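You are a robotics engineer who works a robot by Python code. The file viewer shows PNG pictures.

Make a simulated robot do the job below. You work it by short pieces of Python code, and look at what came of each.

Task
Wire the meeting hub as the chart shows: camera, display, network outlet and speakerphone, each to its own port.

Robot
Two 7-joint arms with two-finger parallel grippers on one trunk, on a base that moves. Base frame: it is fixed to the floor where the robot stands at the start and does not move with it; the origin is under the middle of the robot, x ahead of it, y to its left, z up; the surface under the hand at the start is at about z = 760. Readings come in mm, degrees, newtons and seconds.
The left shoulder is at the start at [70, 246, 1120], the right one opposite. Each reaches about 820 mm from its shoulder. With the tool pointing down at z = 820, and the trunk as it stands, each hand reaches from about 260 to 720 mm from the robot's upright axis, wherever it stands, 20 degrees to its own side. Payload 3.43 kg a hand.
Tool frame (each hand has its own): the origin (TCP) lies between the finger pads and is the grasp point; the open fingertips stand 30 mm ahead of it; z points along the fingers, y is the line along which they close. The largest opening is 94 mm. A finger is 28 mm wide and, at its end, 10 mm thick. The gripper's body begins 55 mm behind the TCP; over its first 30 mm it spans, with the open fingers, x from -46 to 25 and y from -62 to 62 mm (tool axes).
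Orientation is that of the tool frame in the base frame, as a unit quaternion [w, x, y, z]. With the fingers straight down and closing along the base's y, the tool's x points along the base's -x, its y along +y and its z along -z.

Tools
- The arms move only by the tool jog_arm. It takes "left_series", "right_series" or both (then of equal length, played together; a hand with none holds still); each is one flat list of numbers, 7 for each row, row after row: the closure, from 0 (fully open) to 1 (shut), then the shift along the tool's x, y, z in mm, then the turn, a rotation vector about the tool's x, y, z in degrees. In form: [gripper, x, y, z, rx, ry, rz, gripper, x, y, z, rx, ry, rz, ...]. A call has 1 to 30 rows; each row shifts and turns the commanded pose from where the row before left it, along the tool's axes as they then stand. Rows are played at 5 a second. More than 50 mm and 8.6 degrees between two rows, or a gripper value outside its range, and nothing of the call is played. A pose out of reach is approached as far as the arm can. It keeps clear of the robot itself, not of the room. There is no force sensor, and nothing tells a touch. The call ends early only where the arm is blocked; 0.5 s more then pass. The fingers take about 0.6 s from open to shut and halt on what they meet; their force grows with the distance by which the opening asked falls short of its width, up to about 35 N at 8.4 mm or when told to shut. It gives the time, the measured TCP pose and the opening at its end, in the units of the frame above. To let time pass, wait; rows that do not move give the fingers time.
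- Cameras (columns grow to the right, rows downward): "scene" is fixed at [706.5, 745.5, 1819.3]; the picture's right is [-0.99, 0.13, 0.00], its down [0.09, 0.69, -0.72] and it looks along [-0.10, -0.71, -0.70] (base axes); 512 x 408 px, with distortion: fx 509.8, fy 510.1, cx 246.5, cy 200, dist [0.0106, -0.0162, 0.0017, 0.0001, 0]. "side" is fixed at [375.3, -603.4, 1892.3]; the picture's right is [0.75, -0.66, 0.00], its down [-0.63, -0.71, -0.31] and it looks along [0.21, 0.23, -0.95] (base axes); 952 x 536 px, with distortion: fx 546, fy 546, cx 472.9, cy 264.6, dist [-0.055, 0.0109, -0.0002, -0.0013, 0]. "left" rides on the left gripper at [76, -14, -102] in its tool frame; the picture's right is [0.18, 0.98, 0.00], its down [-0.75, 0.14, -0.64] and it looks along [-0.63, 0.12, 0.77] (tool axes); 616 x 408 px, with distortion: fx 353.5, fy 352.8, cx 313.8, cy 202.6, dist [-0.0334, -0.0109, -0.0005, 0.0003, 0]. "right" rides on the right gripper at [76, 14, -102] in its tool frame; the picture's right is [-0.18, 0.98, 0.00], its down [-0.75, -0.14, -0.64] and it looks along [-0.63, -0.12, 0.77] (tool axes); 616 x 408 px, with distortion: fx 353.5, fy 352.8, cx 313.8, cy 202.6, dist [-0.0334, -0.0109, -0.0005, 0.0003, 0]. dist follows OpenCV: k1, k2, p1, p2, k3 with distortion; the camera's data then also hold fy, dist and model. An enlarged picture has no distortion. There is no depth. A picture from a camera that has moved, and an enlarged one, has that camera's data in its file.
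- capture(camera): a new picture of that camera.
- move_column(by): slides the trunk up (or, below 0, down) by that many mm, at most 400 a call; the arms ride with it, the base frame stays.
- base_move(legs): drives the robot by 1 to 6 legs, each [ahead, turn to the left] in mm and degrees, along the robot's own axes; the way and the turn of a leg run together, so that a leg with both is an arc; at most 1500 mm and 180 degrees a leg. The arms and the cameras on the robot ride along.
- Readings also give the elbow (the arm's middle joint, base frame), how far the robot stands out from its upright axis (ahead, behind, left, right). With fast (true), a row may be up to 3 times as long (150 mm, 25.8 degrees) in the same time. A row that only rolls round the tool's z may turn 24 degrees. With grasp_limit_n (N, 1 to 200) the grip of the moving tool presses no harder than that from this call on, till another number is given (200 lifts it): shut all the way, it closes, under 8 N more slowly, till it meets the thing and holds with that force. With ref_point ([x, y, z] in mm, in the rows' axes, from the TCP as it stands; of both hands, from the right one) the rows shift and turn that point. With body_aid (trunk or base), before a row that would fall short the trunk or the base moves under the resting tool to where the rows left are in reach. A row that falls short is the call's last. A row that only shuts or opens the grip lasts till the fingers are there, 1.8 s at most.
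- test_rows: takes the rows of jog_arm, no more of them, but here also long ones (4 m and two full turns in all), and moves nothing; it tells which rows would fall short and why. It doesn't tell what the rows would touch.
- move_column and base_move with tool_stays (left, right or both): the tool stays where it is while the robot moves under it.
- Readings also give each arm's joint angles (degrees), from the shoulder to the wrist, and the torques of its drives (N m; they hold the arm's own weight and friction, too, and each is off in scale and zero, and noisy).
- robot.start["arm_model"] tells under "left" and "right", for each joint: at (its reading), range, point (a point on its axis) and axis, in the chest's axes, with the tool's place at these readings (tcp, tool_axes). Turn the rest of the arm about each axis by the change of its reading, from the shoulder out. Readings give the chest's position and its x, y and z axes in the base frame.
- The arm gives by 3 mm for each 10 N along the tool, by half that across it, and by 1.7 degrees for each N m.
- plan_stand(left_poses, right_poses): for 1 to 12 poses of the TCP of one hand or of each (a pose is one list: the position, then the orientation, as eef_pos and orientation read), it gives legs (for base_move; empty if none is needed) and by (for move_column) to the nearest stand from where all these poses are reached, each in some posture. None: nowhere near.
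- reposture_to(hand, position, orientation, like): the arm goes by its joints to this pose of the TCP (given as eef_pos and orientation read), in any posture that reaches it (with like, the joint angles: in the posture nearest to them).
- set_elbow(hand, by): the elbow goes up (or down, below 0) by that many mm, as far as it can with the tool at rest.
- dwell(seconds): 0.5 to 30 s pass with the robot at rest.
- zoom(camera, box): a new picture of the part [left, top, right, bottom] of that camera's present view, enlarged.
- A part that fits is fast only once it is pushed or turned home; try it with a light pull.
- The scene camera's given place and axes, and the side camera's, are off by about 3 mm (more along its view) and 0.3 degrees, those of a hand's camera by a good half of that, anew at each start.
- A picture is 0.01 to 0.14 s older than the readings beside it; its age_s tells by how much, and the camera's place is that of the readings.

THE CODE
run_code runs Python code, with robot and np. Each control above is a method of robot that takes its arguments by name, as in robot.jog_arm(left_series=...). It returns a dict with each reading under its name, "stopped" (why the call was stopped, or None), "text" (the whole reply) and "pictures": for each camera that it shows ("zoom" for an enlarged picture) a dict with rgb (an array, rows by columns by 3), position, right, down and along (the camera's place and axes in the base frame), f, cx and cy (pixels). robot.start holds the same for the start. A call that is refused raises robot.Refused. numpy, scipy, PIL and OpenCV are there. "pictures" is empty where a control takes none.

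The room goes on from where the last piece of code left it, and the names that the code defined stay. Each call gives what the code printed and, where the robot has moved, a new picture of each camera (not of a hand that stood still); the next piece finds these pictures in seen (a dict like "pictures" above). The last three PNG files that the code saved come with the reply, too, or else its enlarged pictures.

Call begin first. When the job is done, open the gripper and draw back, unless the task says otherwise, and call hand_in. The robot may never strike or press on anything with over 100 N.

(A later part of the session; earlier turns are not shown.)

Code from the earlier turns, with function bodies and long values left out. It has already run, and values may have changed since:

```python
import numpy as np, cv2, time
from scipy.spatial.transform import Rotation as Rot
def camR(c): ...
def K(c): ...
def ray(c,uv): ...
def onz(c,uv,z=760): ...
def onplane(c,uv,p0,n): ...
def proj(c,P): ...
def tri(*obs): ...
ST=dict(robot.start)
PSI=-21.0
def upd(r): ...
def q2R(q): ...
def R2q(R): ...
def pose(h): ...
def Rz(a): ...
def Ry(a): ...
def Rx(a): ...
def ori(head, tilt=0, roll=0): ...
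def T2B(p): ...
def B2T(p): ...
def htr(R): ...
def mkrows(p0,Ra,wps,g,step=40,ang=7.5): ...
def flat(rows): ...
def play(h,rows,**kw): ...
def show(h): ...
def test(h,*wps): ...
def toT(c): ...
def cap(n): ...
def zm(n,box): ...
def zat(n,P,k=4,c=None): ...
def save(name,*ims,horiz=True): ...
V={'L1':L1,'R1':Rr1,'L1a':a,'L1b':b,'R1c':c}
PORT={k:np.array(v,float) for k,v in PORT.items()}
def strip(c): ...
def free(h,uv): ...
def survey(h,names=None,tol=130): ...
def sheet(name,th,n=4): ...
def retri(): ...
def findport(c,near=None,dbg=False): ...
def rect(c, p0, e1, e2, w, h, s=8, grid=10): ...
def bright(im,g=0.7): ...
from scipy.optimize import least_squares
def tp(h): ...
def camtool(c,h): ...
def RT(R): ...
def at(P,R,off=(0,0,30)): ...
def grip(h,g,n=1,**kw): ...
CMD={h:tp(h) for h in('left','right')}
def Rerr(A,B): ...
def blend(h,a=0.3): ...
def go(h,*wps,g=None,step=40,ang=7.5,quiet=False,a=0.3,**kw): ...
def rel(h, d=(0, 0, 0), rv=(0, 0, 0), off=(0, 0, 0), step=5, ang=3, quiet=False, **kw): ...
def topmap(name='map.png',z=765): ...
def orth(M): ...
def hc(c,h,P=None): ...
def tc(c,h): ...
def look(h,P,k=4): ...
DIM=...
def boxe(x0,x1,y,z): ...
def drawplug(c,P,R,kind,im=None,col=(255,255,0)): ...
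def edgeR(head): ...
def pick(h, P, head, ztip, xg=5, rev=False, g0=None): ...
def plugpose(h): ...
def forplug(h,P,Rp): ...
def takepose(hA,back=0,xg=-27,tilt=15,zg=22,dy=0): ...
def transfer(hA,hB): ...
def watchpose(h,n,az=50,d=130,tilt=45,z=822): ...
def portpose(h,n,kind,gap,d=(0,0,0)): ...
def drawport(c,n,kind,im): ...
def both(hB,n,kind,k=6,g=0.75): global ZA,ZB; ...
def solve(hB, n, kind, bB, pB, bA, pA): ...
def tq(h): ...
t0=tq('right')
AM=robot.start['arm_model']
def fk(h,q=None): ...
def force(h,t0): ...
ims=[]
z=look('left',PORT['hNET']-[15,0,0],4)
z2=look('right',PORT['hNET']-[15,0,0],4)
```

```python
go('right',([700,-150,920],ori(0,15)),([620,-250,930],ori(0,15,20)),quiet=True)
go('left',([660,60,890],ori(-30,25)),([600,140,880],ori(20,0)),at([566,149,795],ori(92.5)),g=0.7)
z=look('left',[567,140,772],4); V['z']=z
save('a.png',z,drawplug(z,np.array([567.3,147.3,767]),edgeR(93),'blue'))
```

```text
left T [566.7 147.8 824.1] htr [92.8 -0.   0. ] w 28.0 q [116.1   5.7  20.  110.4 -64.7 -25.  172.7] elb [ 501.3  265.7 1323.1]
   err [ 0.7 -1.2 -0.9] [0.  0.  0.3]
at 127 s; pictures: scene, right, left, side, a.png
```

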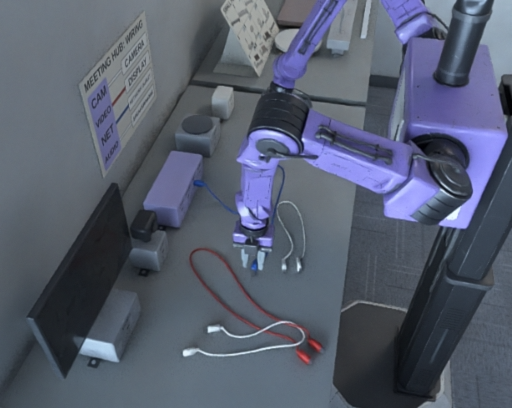

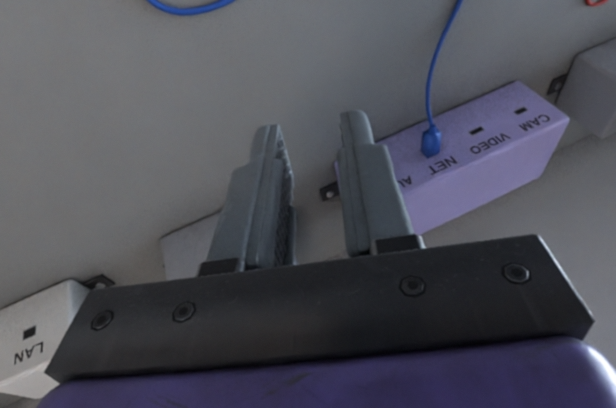

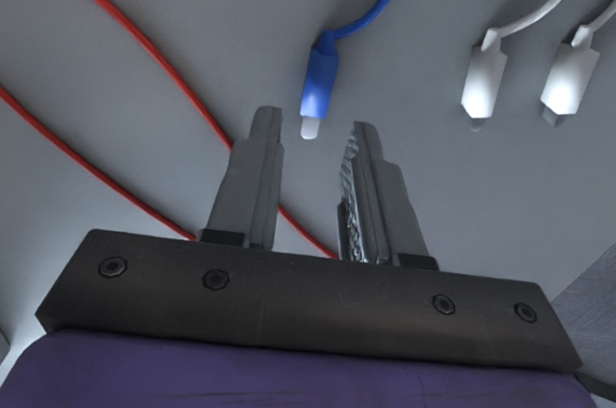

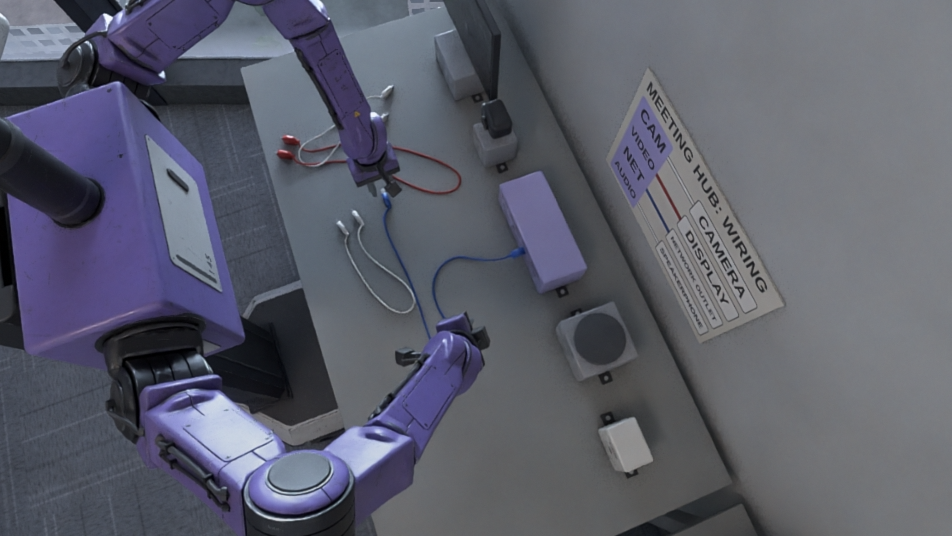

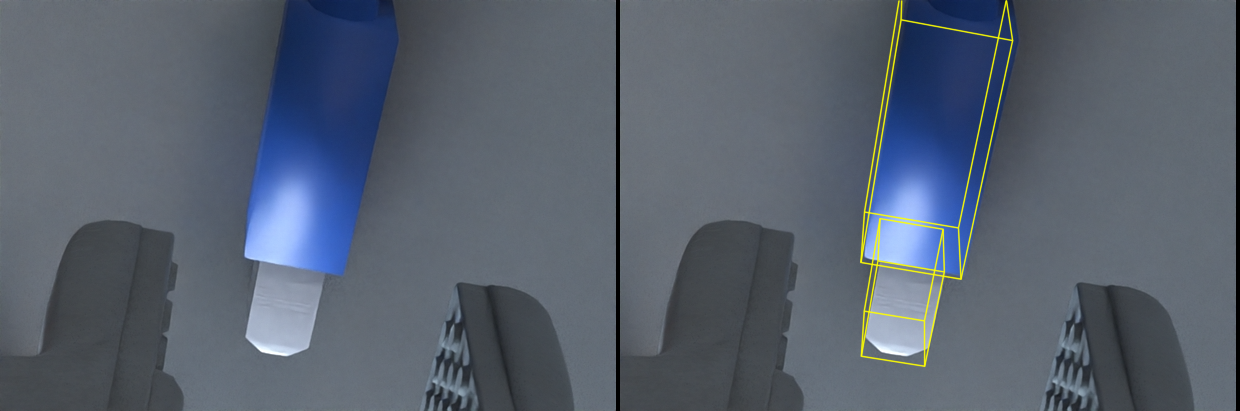

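```python
DIM['blue']['l']=12.5
def topfront(z,a,b,kind):
    H=760+DIM[kind]['W']; A=onz(z,a,H);B=onz(z,b,H); print('front width',np.linalg.norm(A-B)); return (A+B)/2-[0,0,DIM[kind]['W']/2]
P=topfront(V['z'],(245,256),(343,274),'blue'); print(P)
pick('left',P,93,764)
HP=np.array([650.,-30,850])
go('left',forplug('left',[600,100,850],edgeR(45)),forplug('left',HP,Rx(-135)),step=30)
def approach(hA,hB,kind,g=0.68,**kw):
    go(hB,takepose(hA,70,**kw),takepose(hA,30,**kw),g=g,step=30,quiet=True)
    P,Rp=plugpose(hA); zb=look(hB,P-15*Rp[:,0],4); za=look(hA,P-15*Rp[:,0],3)
    save('a.png',drawplug(zb,P,Rp,kind,bright(zb)),drawplug(za,P,Rp,kind,bright(za)))
approach('left','right','blue')
```

```text
front width 11.766739846392335
[567.  146.5 767. ]
left T [566.5 150.6 794.6] htr [92.7 -0.   0. ] w 28.0 q [112.9  -1.2  15.  106.8 -59.4 -17.3 166.8] elb [ 506.7  231.6 1305. ]
   err [-0.2 -0.9  0.6] [ 0.   0.  -0.3]
width 10.7 in hand [ 4.7 -0.1 27.2]
left cmd [566.7 151.3 839.2] err [-0.4 -1.6  0.1] [ 0.  -0.2  0.1] w 10.7
left T [654.7 -10.6 867.9] htr [ -0.5   0.4 -45. ] w 10.7 q [ 78.9  30.3  69.2  87.8 -47.4 -34.   37.7] elb [ 485.3  369.2 1159.1]
   err [-0.1  0.1 -1.3] [-0.  -0.2 -0.1]
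at 136 s; pictures: scene, right, left, side, a.png
```

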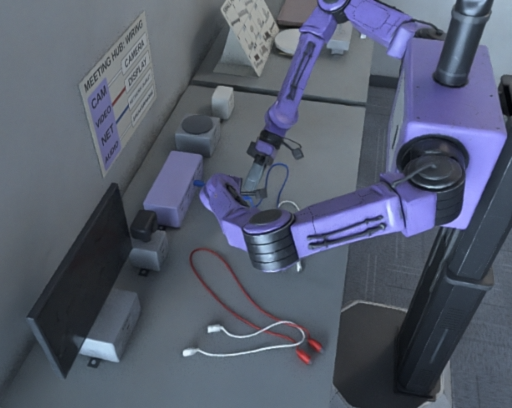

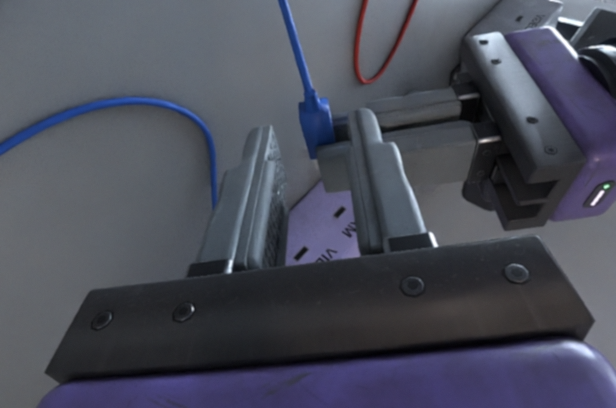

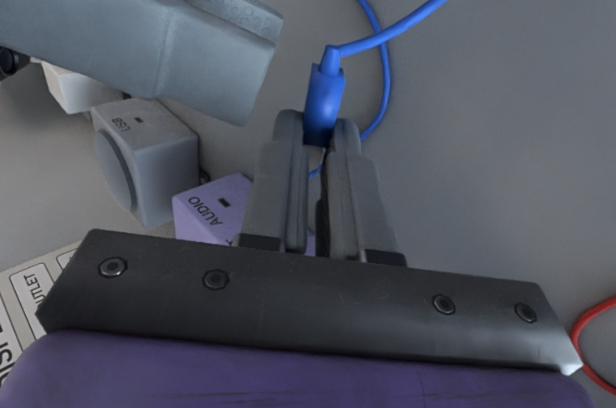

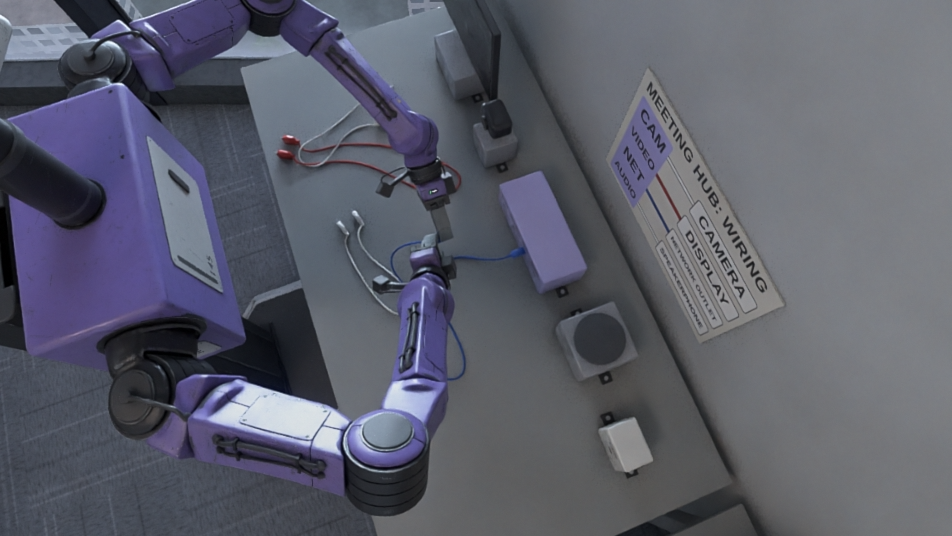

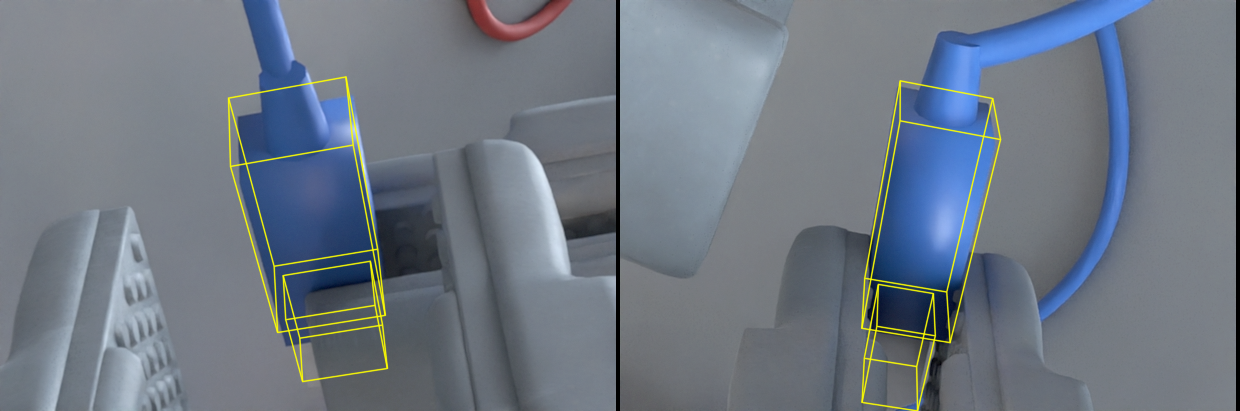

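```python
go('right',takepose('left',0,dy=0.5),step=8)
transfer('left','right')
P,Rp=plugpose('right')
zr=look('right',P-5*Rp[:,0],4); zl=look('left',P-5*Rp[:,0],3)
save('d.png',drawplug(zr,P,Rp,'blue',bright(zr)),drawplug(zl,P,Rp,'blue',bright(zl)))
go('left',([620,80,900],ori(-20,15)),g=0.45,quiet=True)
go('right',forplug('right',[660,-150,860],Rx(180)),forplug('right',[690,-450,850],Rx(180)),portpose('right','lan','blue',60,(0,0,15)),step=25)
test('right',portpose('right','lan','blue',-25))
test('left',watchpose('left','lan',az=58,d=340,z=880),watchpose('left','lan',az=58,d=300,z=825))
```

```text
right T [618.5 -44.3 864.8] htr [ 0.2 15.3 45. ] w 29.7 q [100.7  32.7  37.5 109.5 -44.9   7.1  23.7] elb [ 487.7 -387.6 1243.5]
   err [ 1.3  0.3 -0.2] [-0.  -0.1  0.1]
B width 12.8
left cmd [660.7  21.1 900.6] err [ 0.7 -0.6  1.5] [-0.1 -0.1  0. ] w 27.0
B width 12.8 [-25.7   0.   28.8]
right T [ 698.9 -532.7  843.9] htr [-0.  14.9  0.1] w 12.8 q [110.9  52.6  13.7  71.3 -32.7 -33.3  -5.2] elb [ 414.  -469.1 1255.5]
   err [-0.8  0.3  1.8] [ 0.1  0.1 -0. ]
every row is in reach
every row is in reach
at 149 s; pictures: scene, right, left, side, d.png
```

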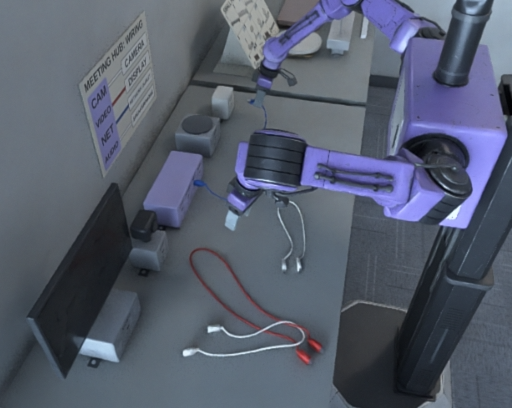

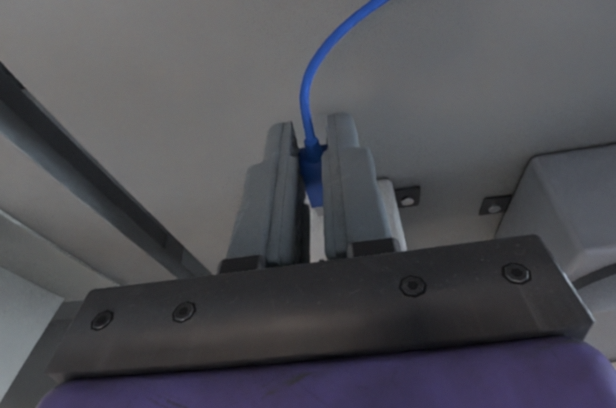

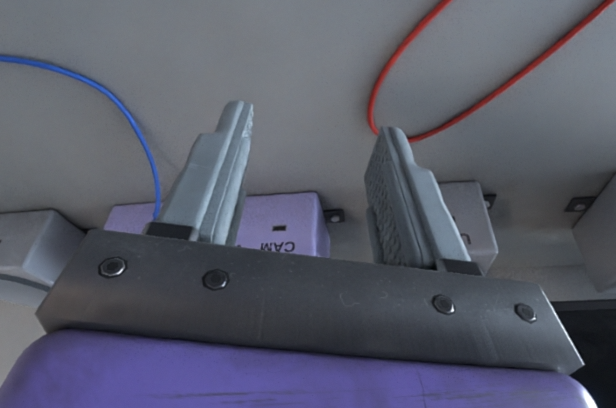

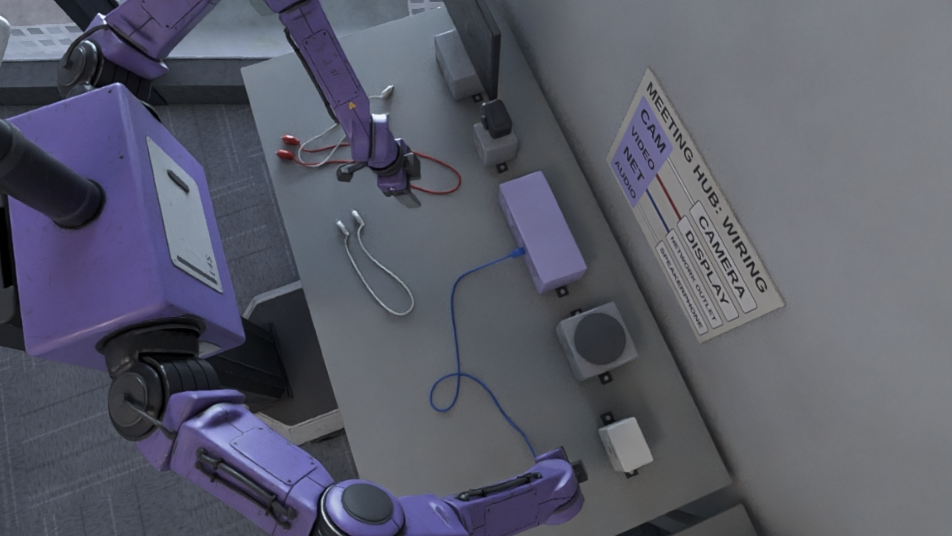

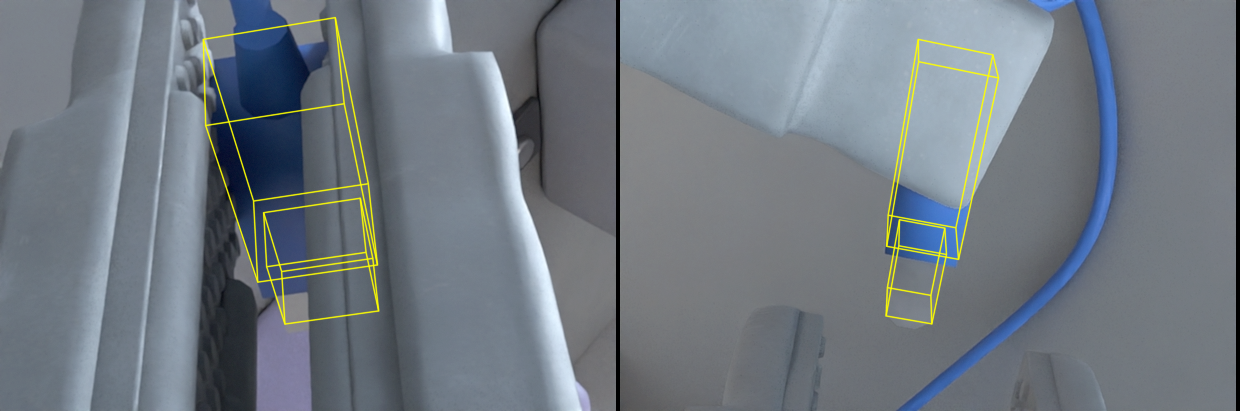

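```python
go('left',watchpose('left','lan',az=58,d=400,z=890),watchpose('left','lan',az=58,d=300,z=830),step=30)
go('right',portpose('right','lan','blue',20),portpose('right','lan','blue',7),step=8)
both('right','lan','blue')
```

```text
left T [ 645.7 -278.4  830.1] htr [-58.   45.2  -0.1] w 51.9 q [  67.7  -21.    65.9   48.3 -118.9  -27.6   46.8] elb [ 465.9  117.9 1109.6]
   err [0.1 0.2 0.1] [-0.2 -0.   0. ]
right T [ 751.7 -533.   828.9] htr [-0. 15. -0.] w 12.8 q [ 94.3  45.4  26.3  50.7 -22.1 -41.9  -9.7] elb [ 442.9 -440.3 1213.2]
   err [-0.9 -0.   1.8] [-0.  0. -0.]
at 155 s; pictures: scene, right, left, side, a.png, b.png, c.png
```

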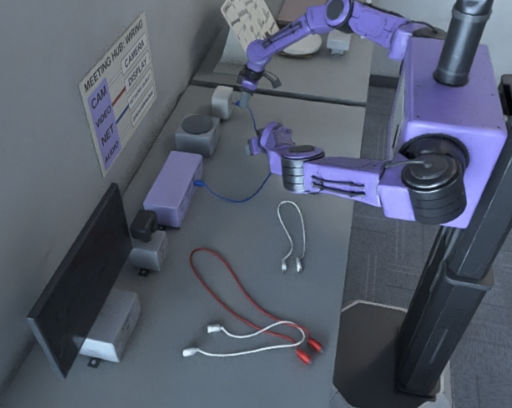

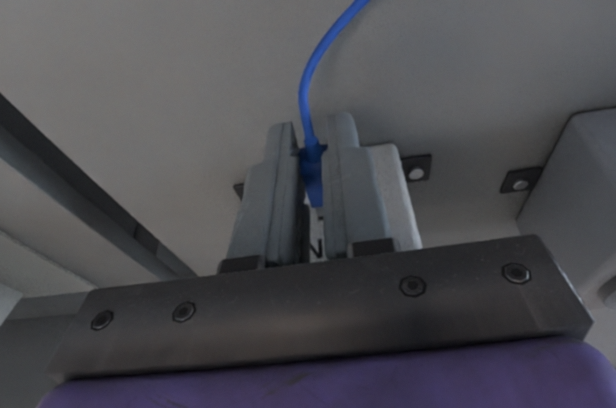

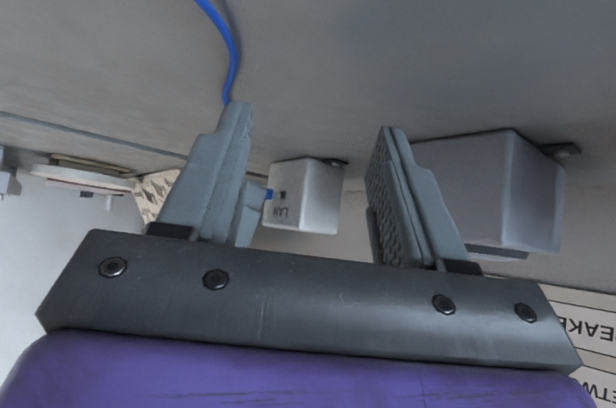

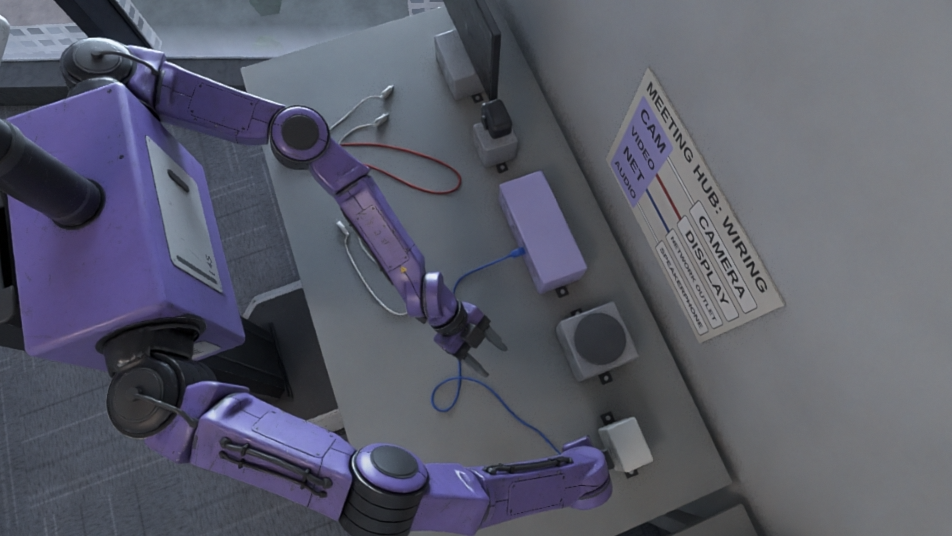

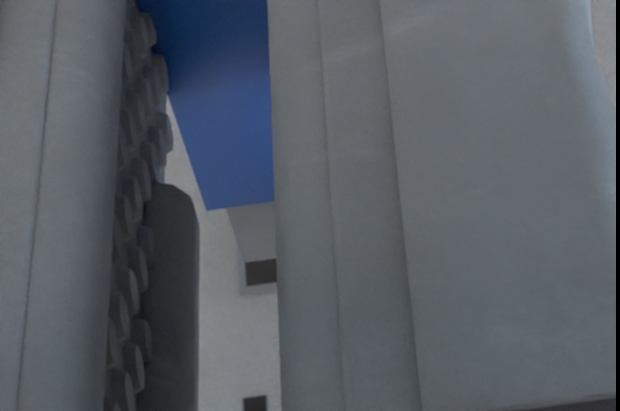

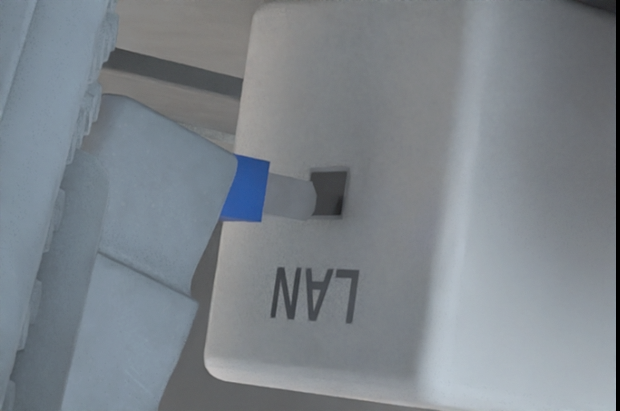

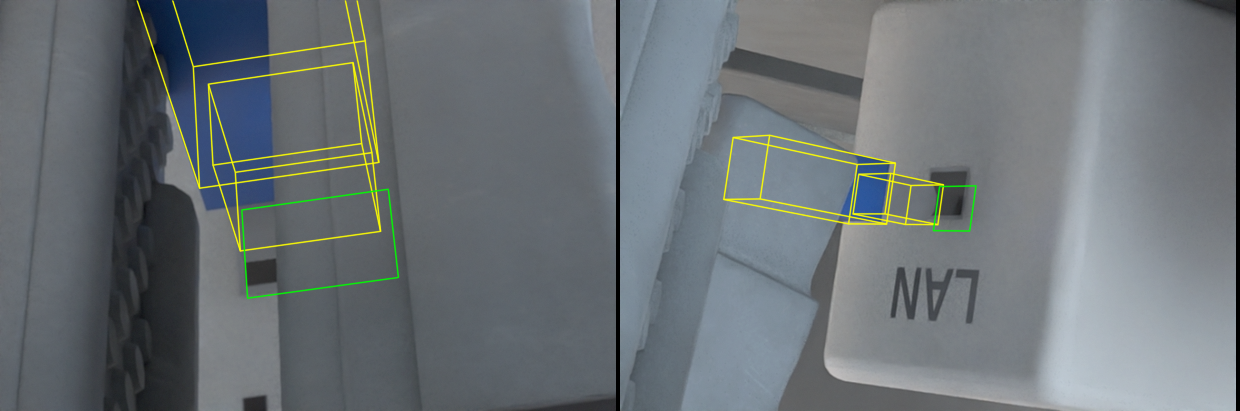

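```python
e=solve('right','lan','blue',{(-1,1):(207,210)},{(-1,1):(247,286)},{(1,-1):(269,162),(1,1):(262,221)},{(1,-1):(346,171),(1,1):(341,215),(-1,-1):(310,172)})
rel('right',[-e[0]-2.5,-e[1],-e[2]],step=2)
both('right','lan','blue')
```

```text
body [[8.0, 22.0]] slot [[-0.0, -12.0]]
 body [[-6.0, -1.0], [-4.0, -3.0]] slot [[-10.0, -14.0], [-8.0, -16.0], [-9.0, -14.0]]
delta [1.3, 0.26, 2.54] resid px [-0.1 -0.2  0.2  0.4] tip minus slot [-5.99, 0.25, 3.06]
right cmd [ 755.9 -533.2  824.6] err [ 0.5 -0.1  2.2] [ 0.1  0.2 -0.1] w 12.8
at 156 s; pictures: scene, right, side, a.png, b.png, c.png
```

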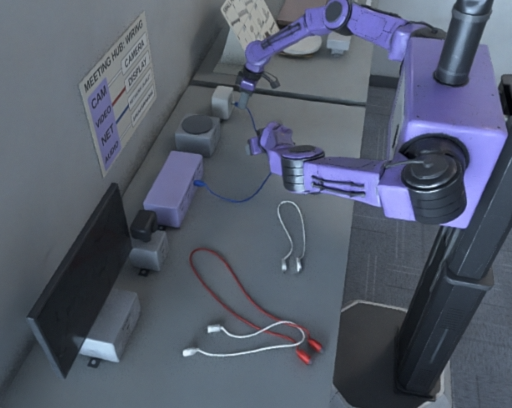

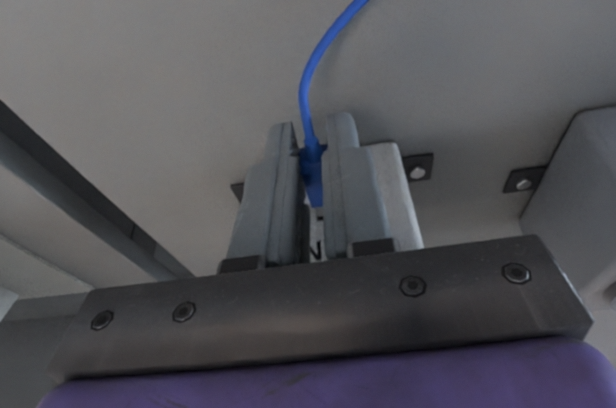

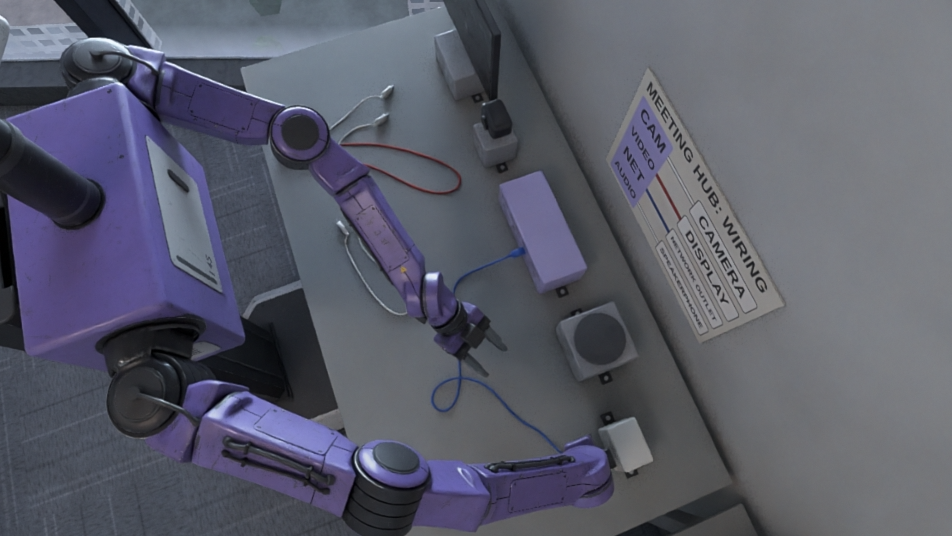

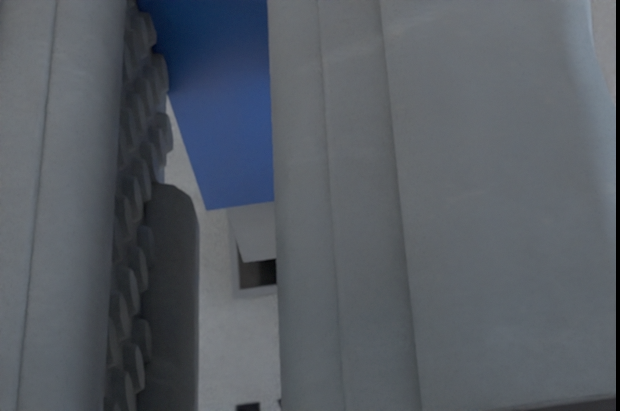

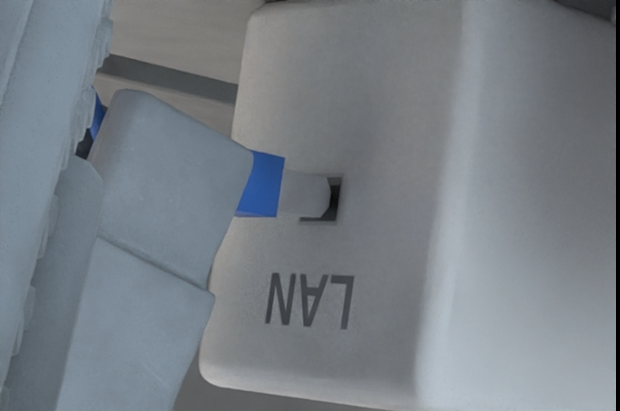

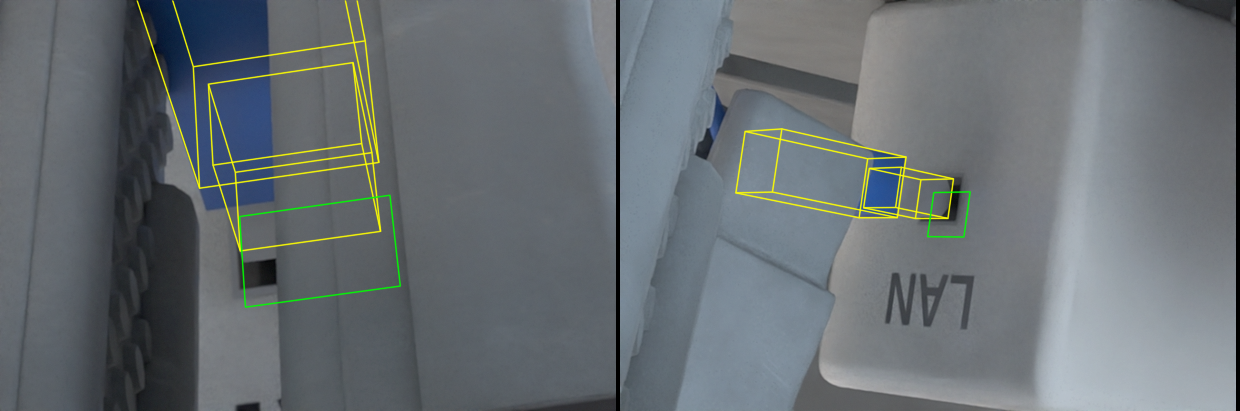

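```python
e=solve('right','lan','blue',{(-1,1):(207,210)},{(-1,1):(240,289)},{(1,-1):(284,158),(1,1):(277,217)},{(1,-1):(341,177),(1,1):(335,221),(-1,1):(299,221)})
def insert(h,n,kind,e,Fmax=19):
    global t0,u0
    hA='left' if h=='right' else 'right'
    rel(h,[0.5,-e[1]*0.8,-e[2]*0.8],quiet=True); t0=tq(h); gap=-e[0]-0.5
    u0=CMD[h][0][0]+gap; l=DIM[kind]['l']; off=tp(h)[0][0]-CMD[h][0][0]
    for i in range(20):
        rel(h,[2,0,0],step=1,quiet=True); F=force(h,t0); dc=CMD[h][0][0]-u0; dm=tp(h)[0][0]-u0
        print('cmd depth %.1f  read %.1f  fk %.1f'%(dc,dm,fk(h)[0][0]-u0),'F',F)
        if F[0]>9 and dm<3: print('jam at the mouth'); break
        if F[0]>Fmax or dc-dm>12: break
    za=look(hA,PORT[n]-[8,0,0],6); zb=look(h,PORT[n]-[8,0,0],6); save('a.png',bright(za),bright(zb))
insert('right','lan','blue',e)
```

```text
body [[8.0, 22.0]] slot [[-5.0, -18.0]]
 body [[-2.0, 1.0], [0.0, -0.0]] slot [[-9.0, -14.0], [-8.0, -16.0], [-8.0, -15.0]]
delta [1.89, 0.58, 2.8] resid px [ 0.1  0.2 -0.3 -0.4] tip minus slot [-1.91, 0.32, 0.26]
cmd depth 0.6  read 0.3  fk 1.1 F [-0.2 -0.2  0.2]
cmd depth 2.6  read 1.1  fk 2.2 F [ 0.6 -0.1 -0.4]
cmd depth 4.6  read 2.6  fk 4.0 F [ 2.4 -1.4  0.3]
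cmd depth 6.6  read 4.4  fk 5.3 F [ 3.3 -0.7  0.7]
cmd depth 8.6  read 6.2  fk 7.3 F [ 3.3 -1.5  0.8]
cmd depth 10.6  read 7.7  fk 6.4 F [ 5.1 -0.6  0.5]
cmd depth 12.6  read 8.1  fk 8.1 F [ 8.3 -1.6  1.3]
cmd depth 14.6  read 9.5  fk 8.5 F [ 9.8 -1.8  1.9]
cmd depth 16.6  read 13.4  fk 12.2 F [ 8.6 -2.4  0.6]
cmd depth 18.6  read 13.5  fk 12.2 F [11.1 -2.4 -0.1]
cmd depth 20.6  read 13.6  fk 12.9 F [15.6 -3.4  0.6]
cmd depth 22.6  read 13.7  fk 12.6 F [19.2 -3.4  1.2]
at 165 s; pictures: scene, right, side, a.png
```

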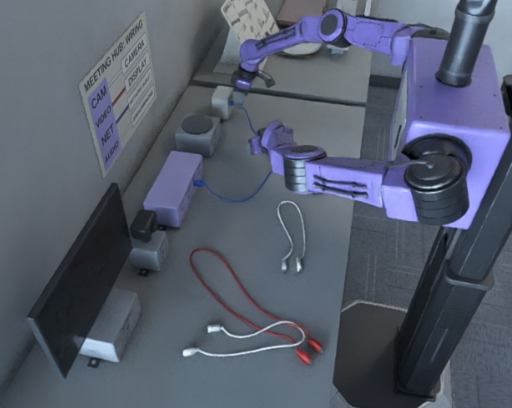

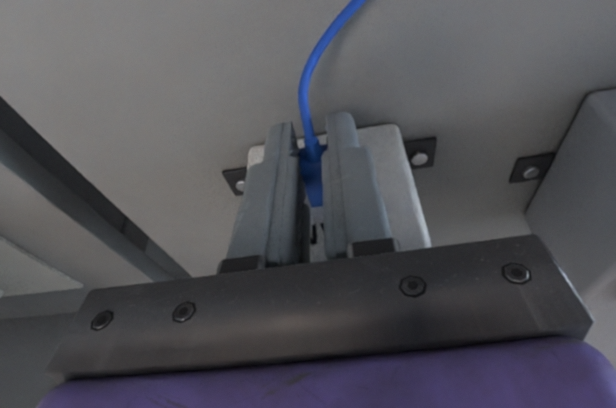

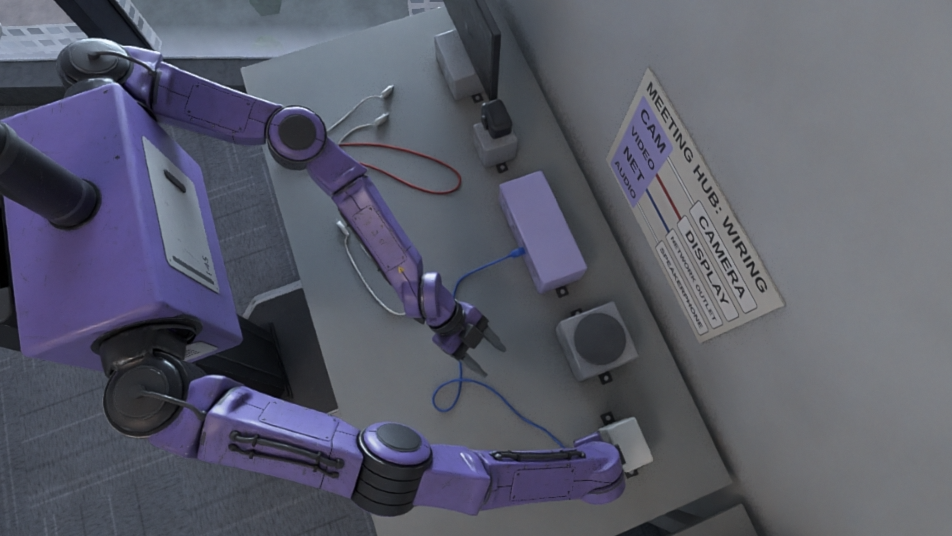

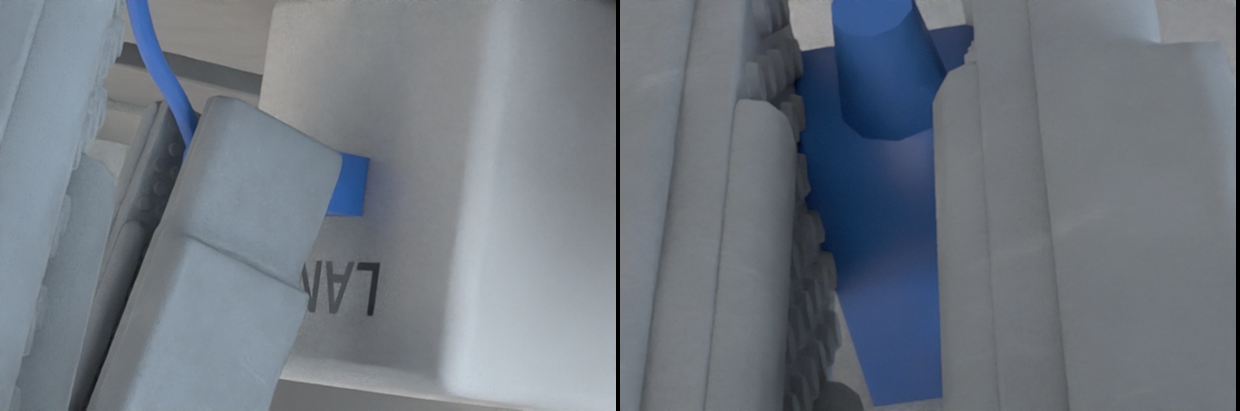

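```python
def release(h,n,g=0.72,pull=3.0):
    hA='left' if h=='right' else 'right'
    um=tp(h)[0][0]; lag=CMD[h][0][0]-um
    rel(h,[-lag,0,0],step=1.5,quiet=True); print('eased: moved',round(tp(h)[0][0]-um,1),'F',force(h,t0))
    rel(h,[-pull,0,0],step=1,quiet=True); print('pulled: moved',round(tp(h)[0][0]-um,1),'F',force(h,t0))
    rel(h,[pull+0.5,0,0],step=1.5,quiet=True)
    grip(h,g,1); rel(h,-40*CMD[h][1][:,2],step=10)
    z=look(hA,PORT[n]-[12,0,0],5); z2=look(h,PORT[n]-[12,0,0],4); save('a.png',bright(z),bright(z2))
release('right','lan')
```

```text
eased: moved -0.3 F [ 3.  -1.8  2.5]
pulled: moved -0.5 F [-2.5 -0.4  1.9]
right cmd [ 761.7 -533.5  863. ] err [ 0.3 -0.3 -1.6] [-0.   0.1 -0. ] w 26.6
at 171 s; pictures: scene, right, side, a.png
```

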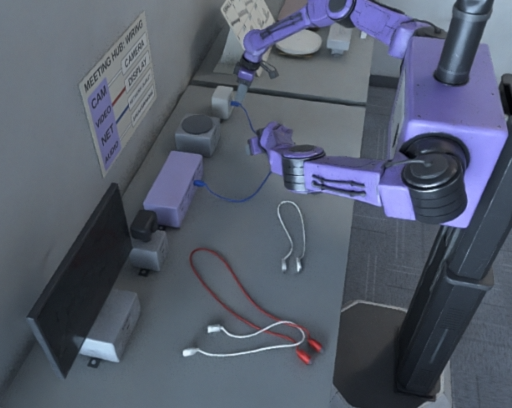

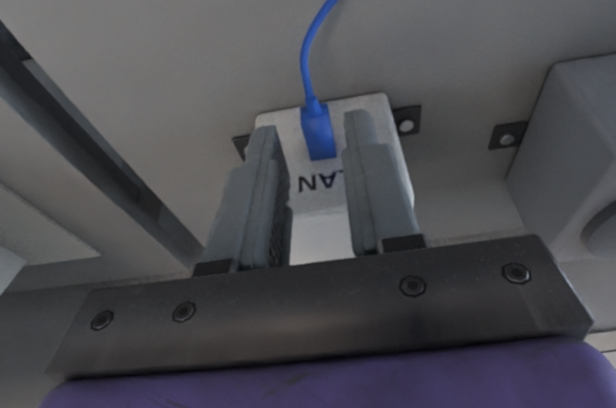

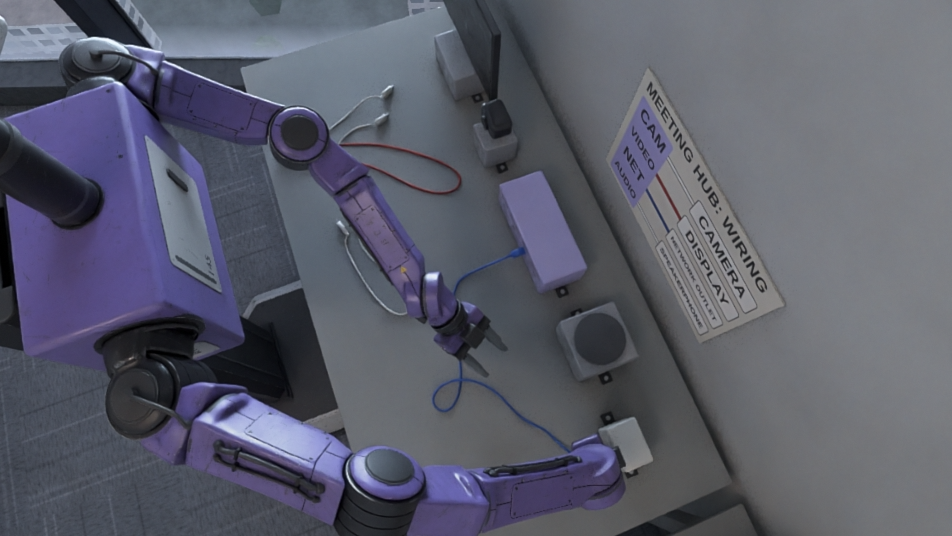

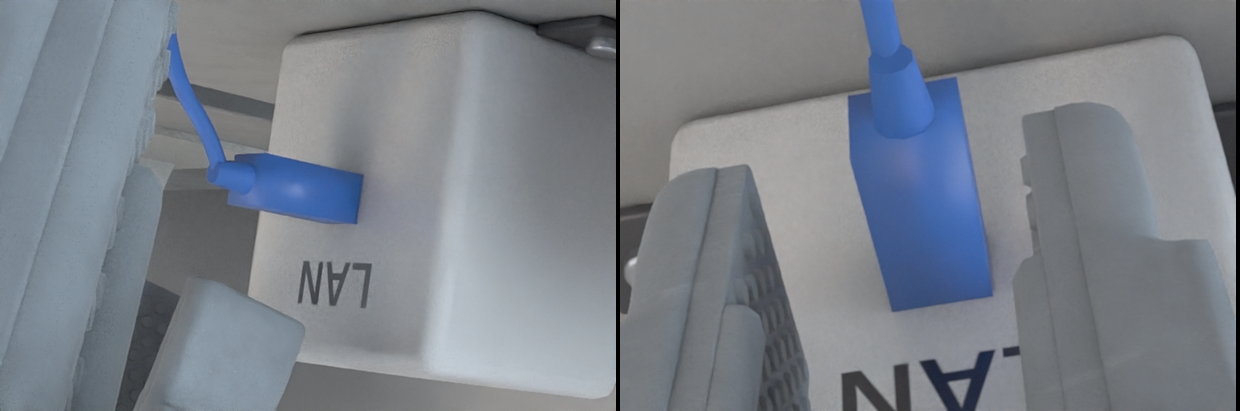

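```python
go('right',([700,-520,920],ori(0,15)),([620,-380,940],ori(0,15,20)),quiet=True)
go('left',([600,-180,900],ori(-50,35)),([520,100,900],ori(0,0)),g=0.72)
test('left',at([452,118,830],ori(105)),at([452,118,764],ori(105)))
test('left',at([452,118,830],ori(-75)),at([452,118,764],ori(-75)),at([452,118,850],ori(-75)),at([560,80,850],ori(-130)),at([650,-30,850],ori(-180,0,45)))
```

```text
left T [519.2  98.8 899.7] htr [-0.2 -0.1 -0.2] w 26.8 q [ 93.4  38.   63.2 123.4 -79.  -80.2 109.5] elb [ 472.1  405.1 1218.9]
   err [-0.8 -1.2 -0.3] [-0.2  0.1 -0.2]
left hand would fall short: row 2, 3 (row 2: the arm would meet the robot's body; short by 20.0 mm and 27.0 degrees; another posture of the arm reaches the last pose; with body_aid the robot looks for a place from which the rows are in reach)
every row is in reach
at 176 s; pictures: scene, right, left, side
```

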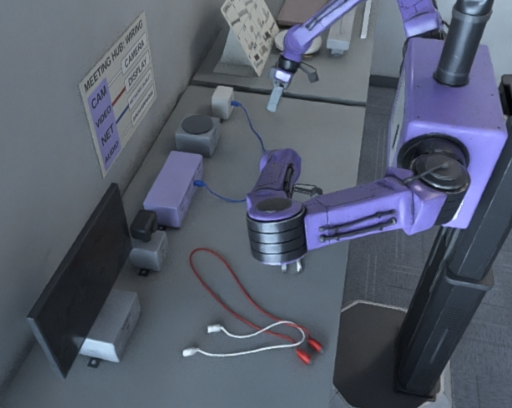

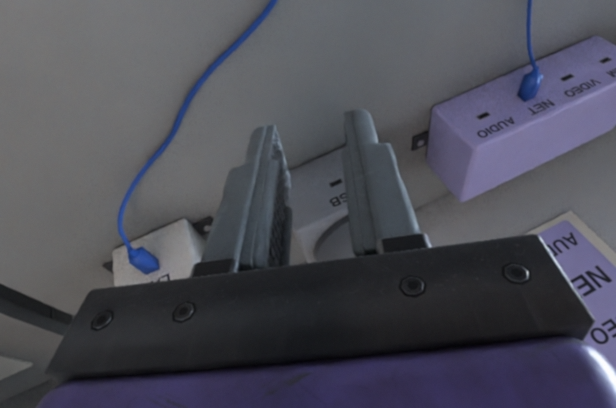

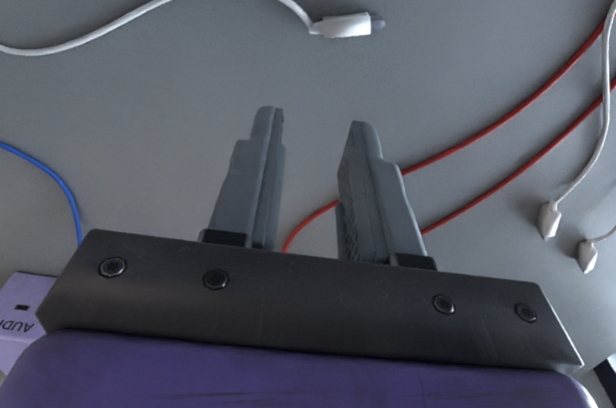

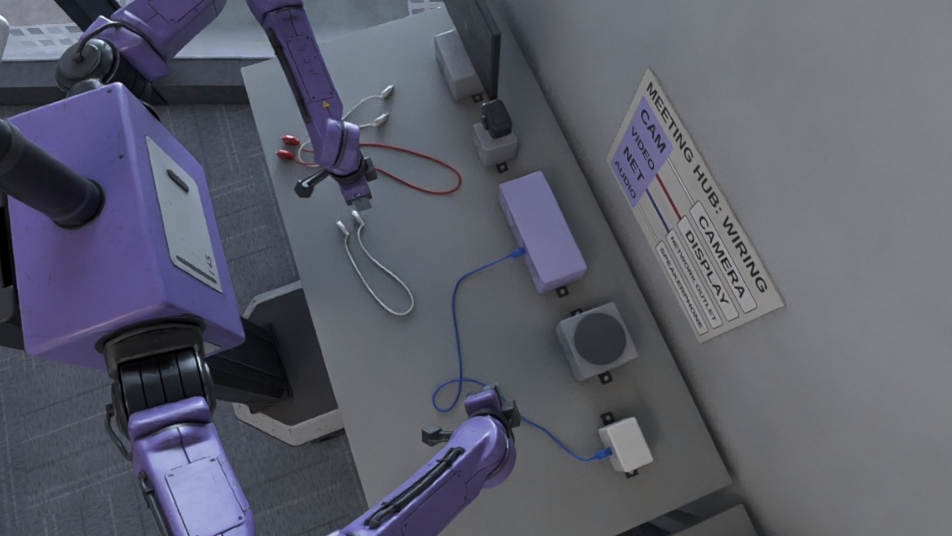

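```python
go('left',at([451,105,830],ori(-75)),at([451,105,797],ori(-75)))
z=look('left',[454,102,772],3); V['z']=z
save('a.png',bright(z,0.9))
```

```text
left T [452.1 105.  828.6] htr [-75.   -0.1   0.2] w 26.8 q [ 81.7  37.4  57.8 127.4 -98.  -78.   45.3] elb [ 470.3  404.6 1169.4]
   err [ 1.1 -0.   1.6] [ 0.2 -0.2 -0. ]
at 179 s; pictures: scene, left, side, a.png
```

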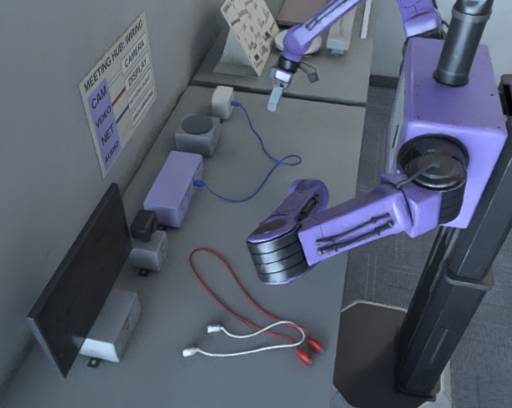

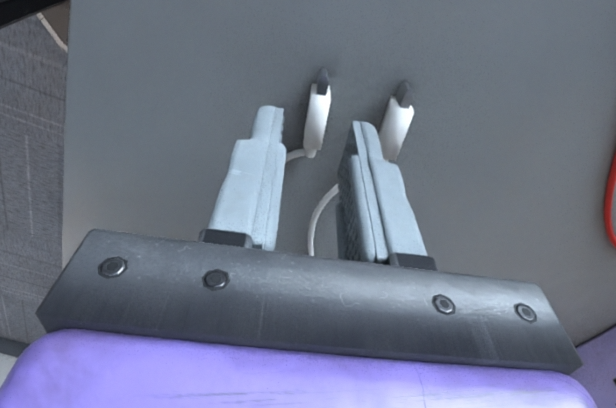

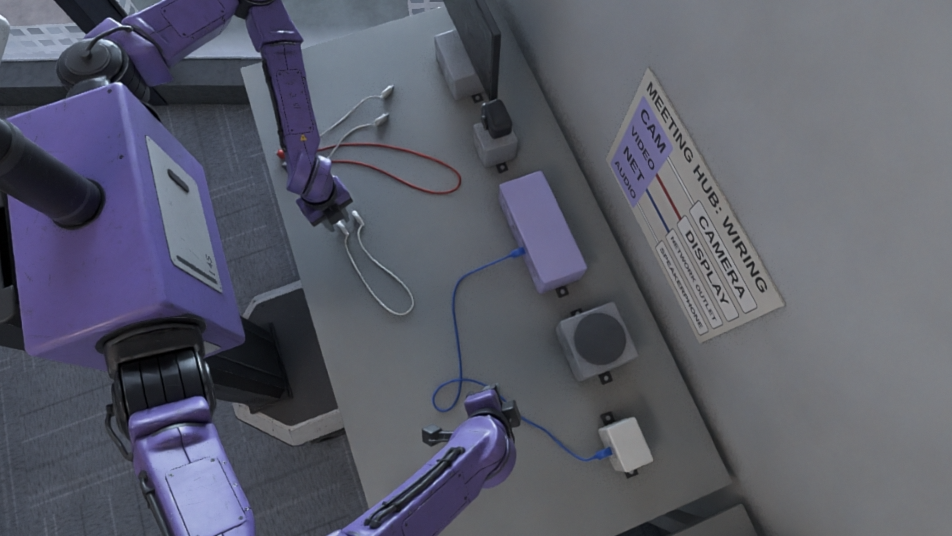

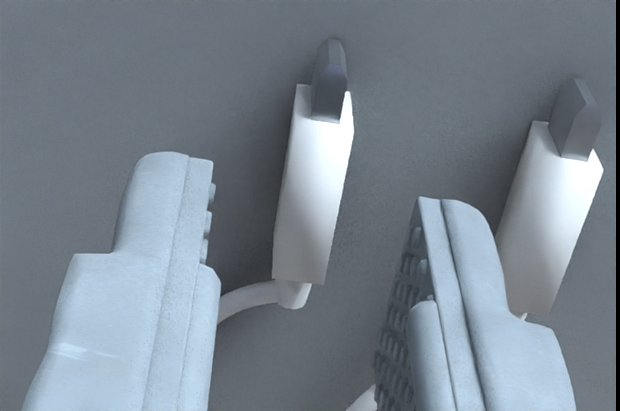

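```python
def fitplug(z,kind,picks,head0):
    # picks: {'ftl':(u,v)}: front/rear, top/bottom, plug's left/right
    d=DIM[kind]
    loc={k:np.array([0 if k[0]=='f' else -28,-d['W']/2 if k[1]=='t' else d['W']/2,d['T']/2 if k[2]=='l' else -d['T']/2]) for k in picks}
    k0=list(picks)[0]; P0=onz(z,picks[k0],768)
    def res(x):
        P=np.array([x[0],x[1],760+d['W']/2]); return np.concatenate([proj(z,P+edgeR(x[2])@loc[k])[0]-picks[k] for k in picks])
    s=least_squares(res,[P0[0],P0[1],head0]); P=np.array([s.x[0],s.x[1],760+d['W']/2]); print('plug',P,round(s.x[2],1),'res',s.fun)
    save('b.png',drawplug(z,P,edgeR(s.x[2]),kind)); return P,s.x[2]
P,hd=fitplug(V['z'],'white',{'rtl':(272,277),'rtr':(324,285),'ftr':(354,133),'fbl':(297,84),'fbr':(350,92)},105)
pick('left',P,hd,764,rev=True)
HP=np.array([640.,-10,850])
go('left',forplug('left',[500,110,850],edgeR(80)),forplug('left',[580,60,850],edgeR(35)),forplug('left',HP,Rx(-135)),step=30)
go('right',([600,-200,930],ori(0,15,30)),quiet=True)
approach('left','right','white')
```

```text
plug [449.8 116.9 768. ] 106.7 res [-0.9  3.3 -0.3  2.5  0.7 -1.8 -0.4 -1.7  0.8 -1.3]
left T [448.1 120.3 794.7] htr [-73.3  -0.2   0.1] w 26.8 q [  77.8   39.    55.4  124.8 -104.4  -74.6   44.9] elb [ 459.1  410.2 1148.9]
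   err [-0.3 -1.4  0.7] [0.3 0.  0. ]
width 7.7 in hand [-4.6  0.2 26.2]
left cmd [448.3 121.3 839.2] err [-0.8  0.5 -0.6] [0.2 0.  0. ] w 7.7
left T [645.2  10.1 867.6] htr [-179.5    0.1   45. ] w 7.7 q [  61.9   36.9   90.8   91.6  -65.5  -47.  -130.3] elb [ 449.5  399.3 1099.9]
   err [ 0.6  1.4 -0.8] [0.1 0.1 0.3]
at 191 s; pictures: scene, right, left, side, b.png, a.png
```

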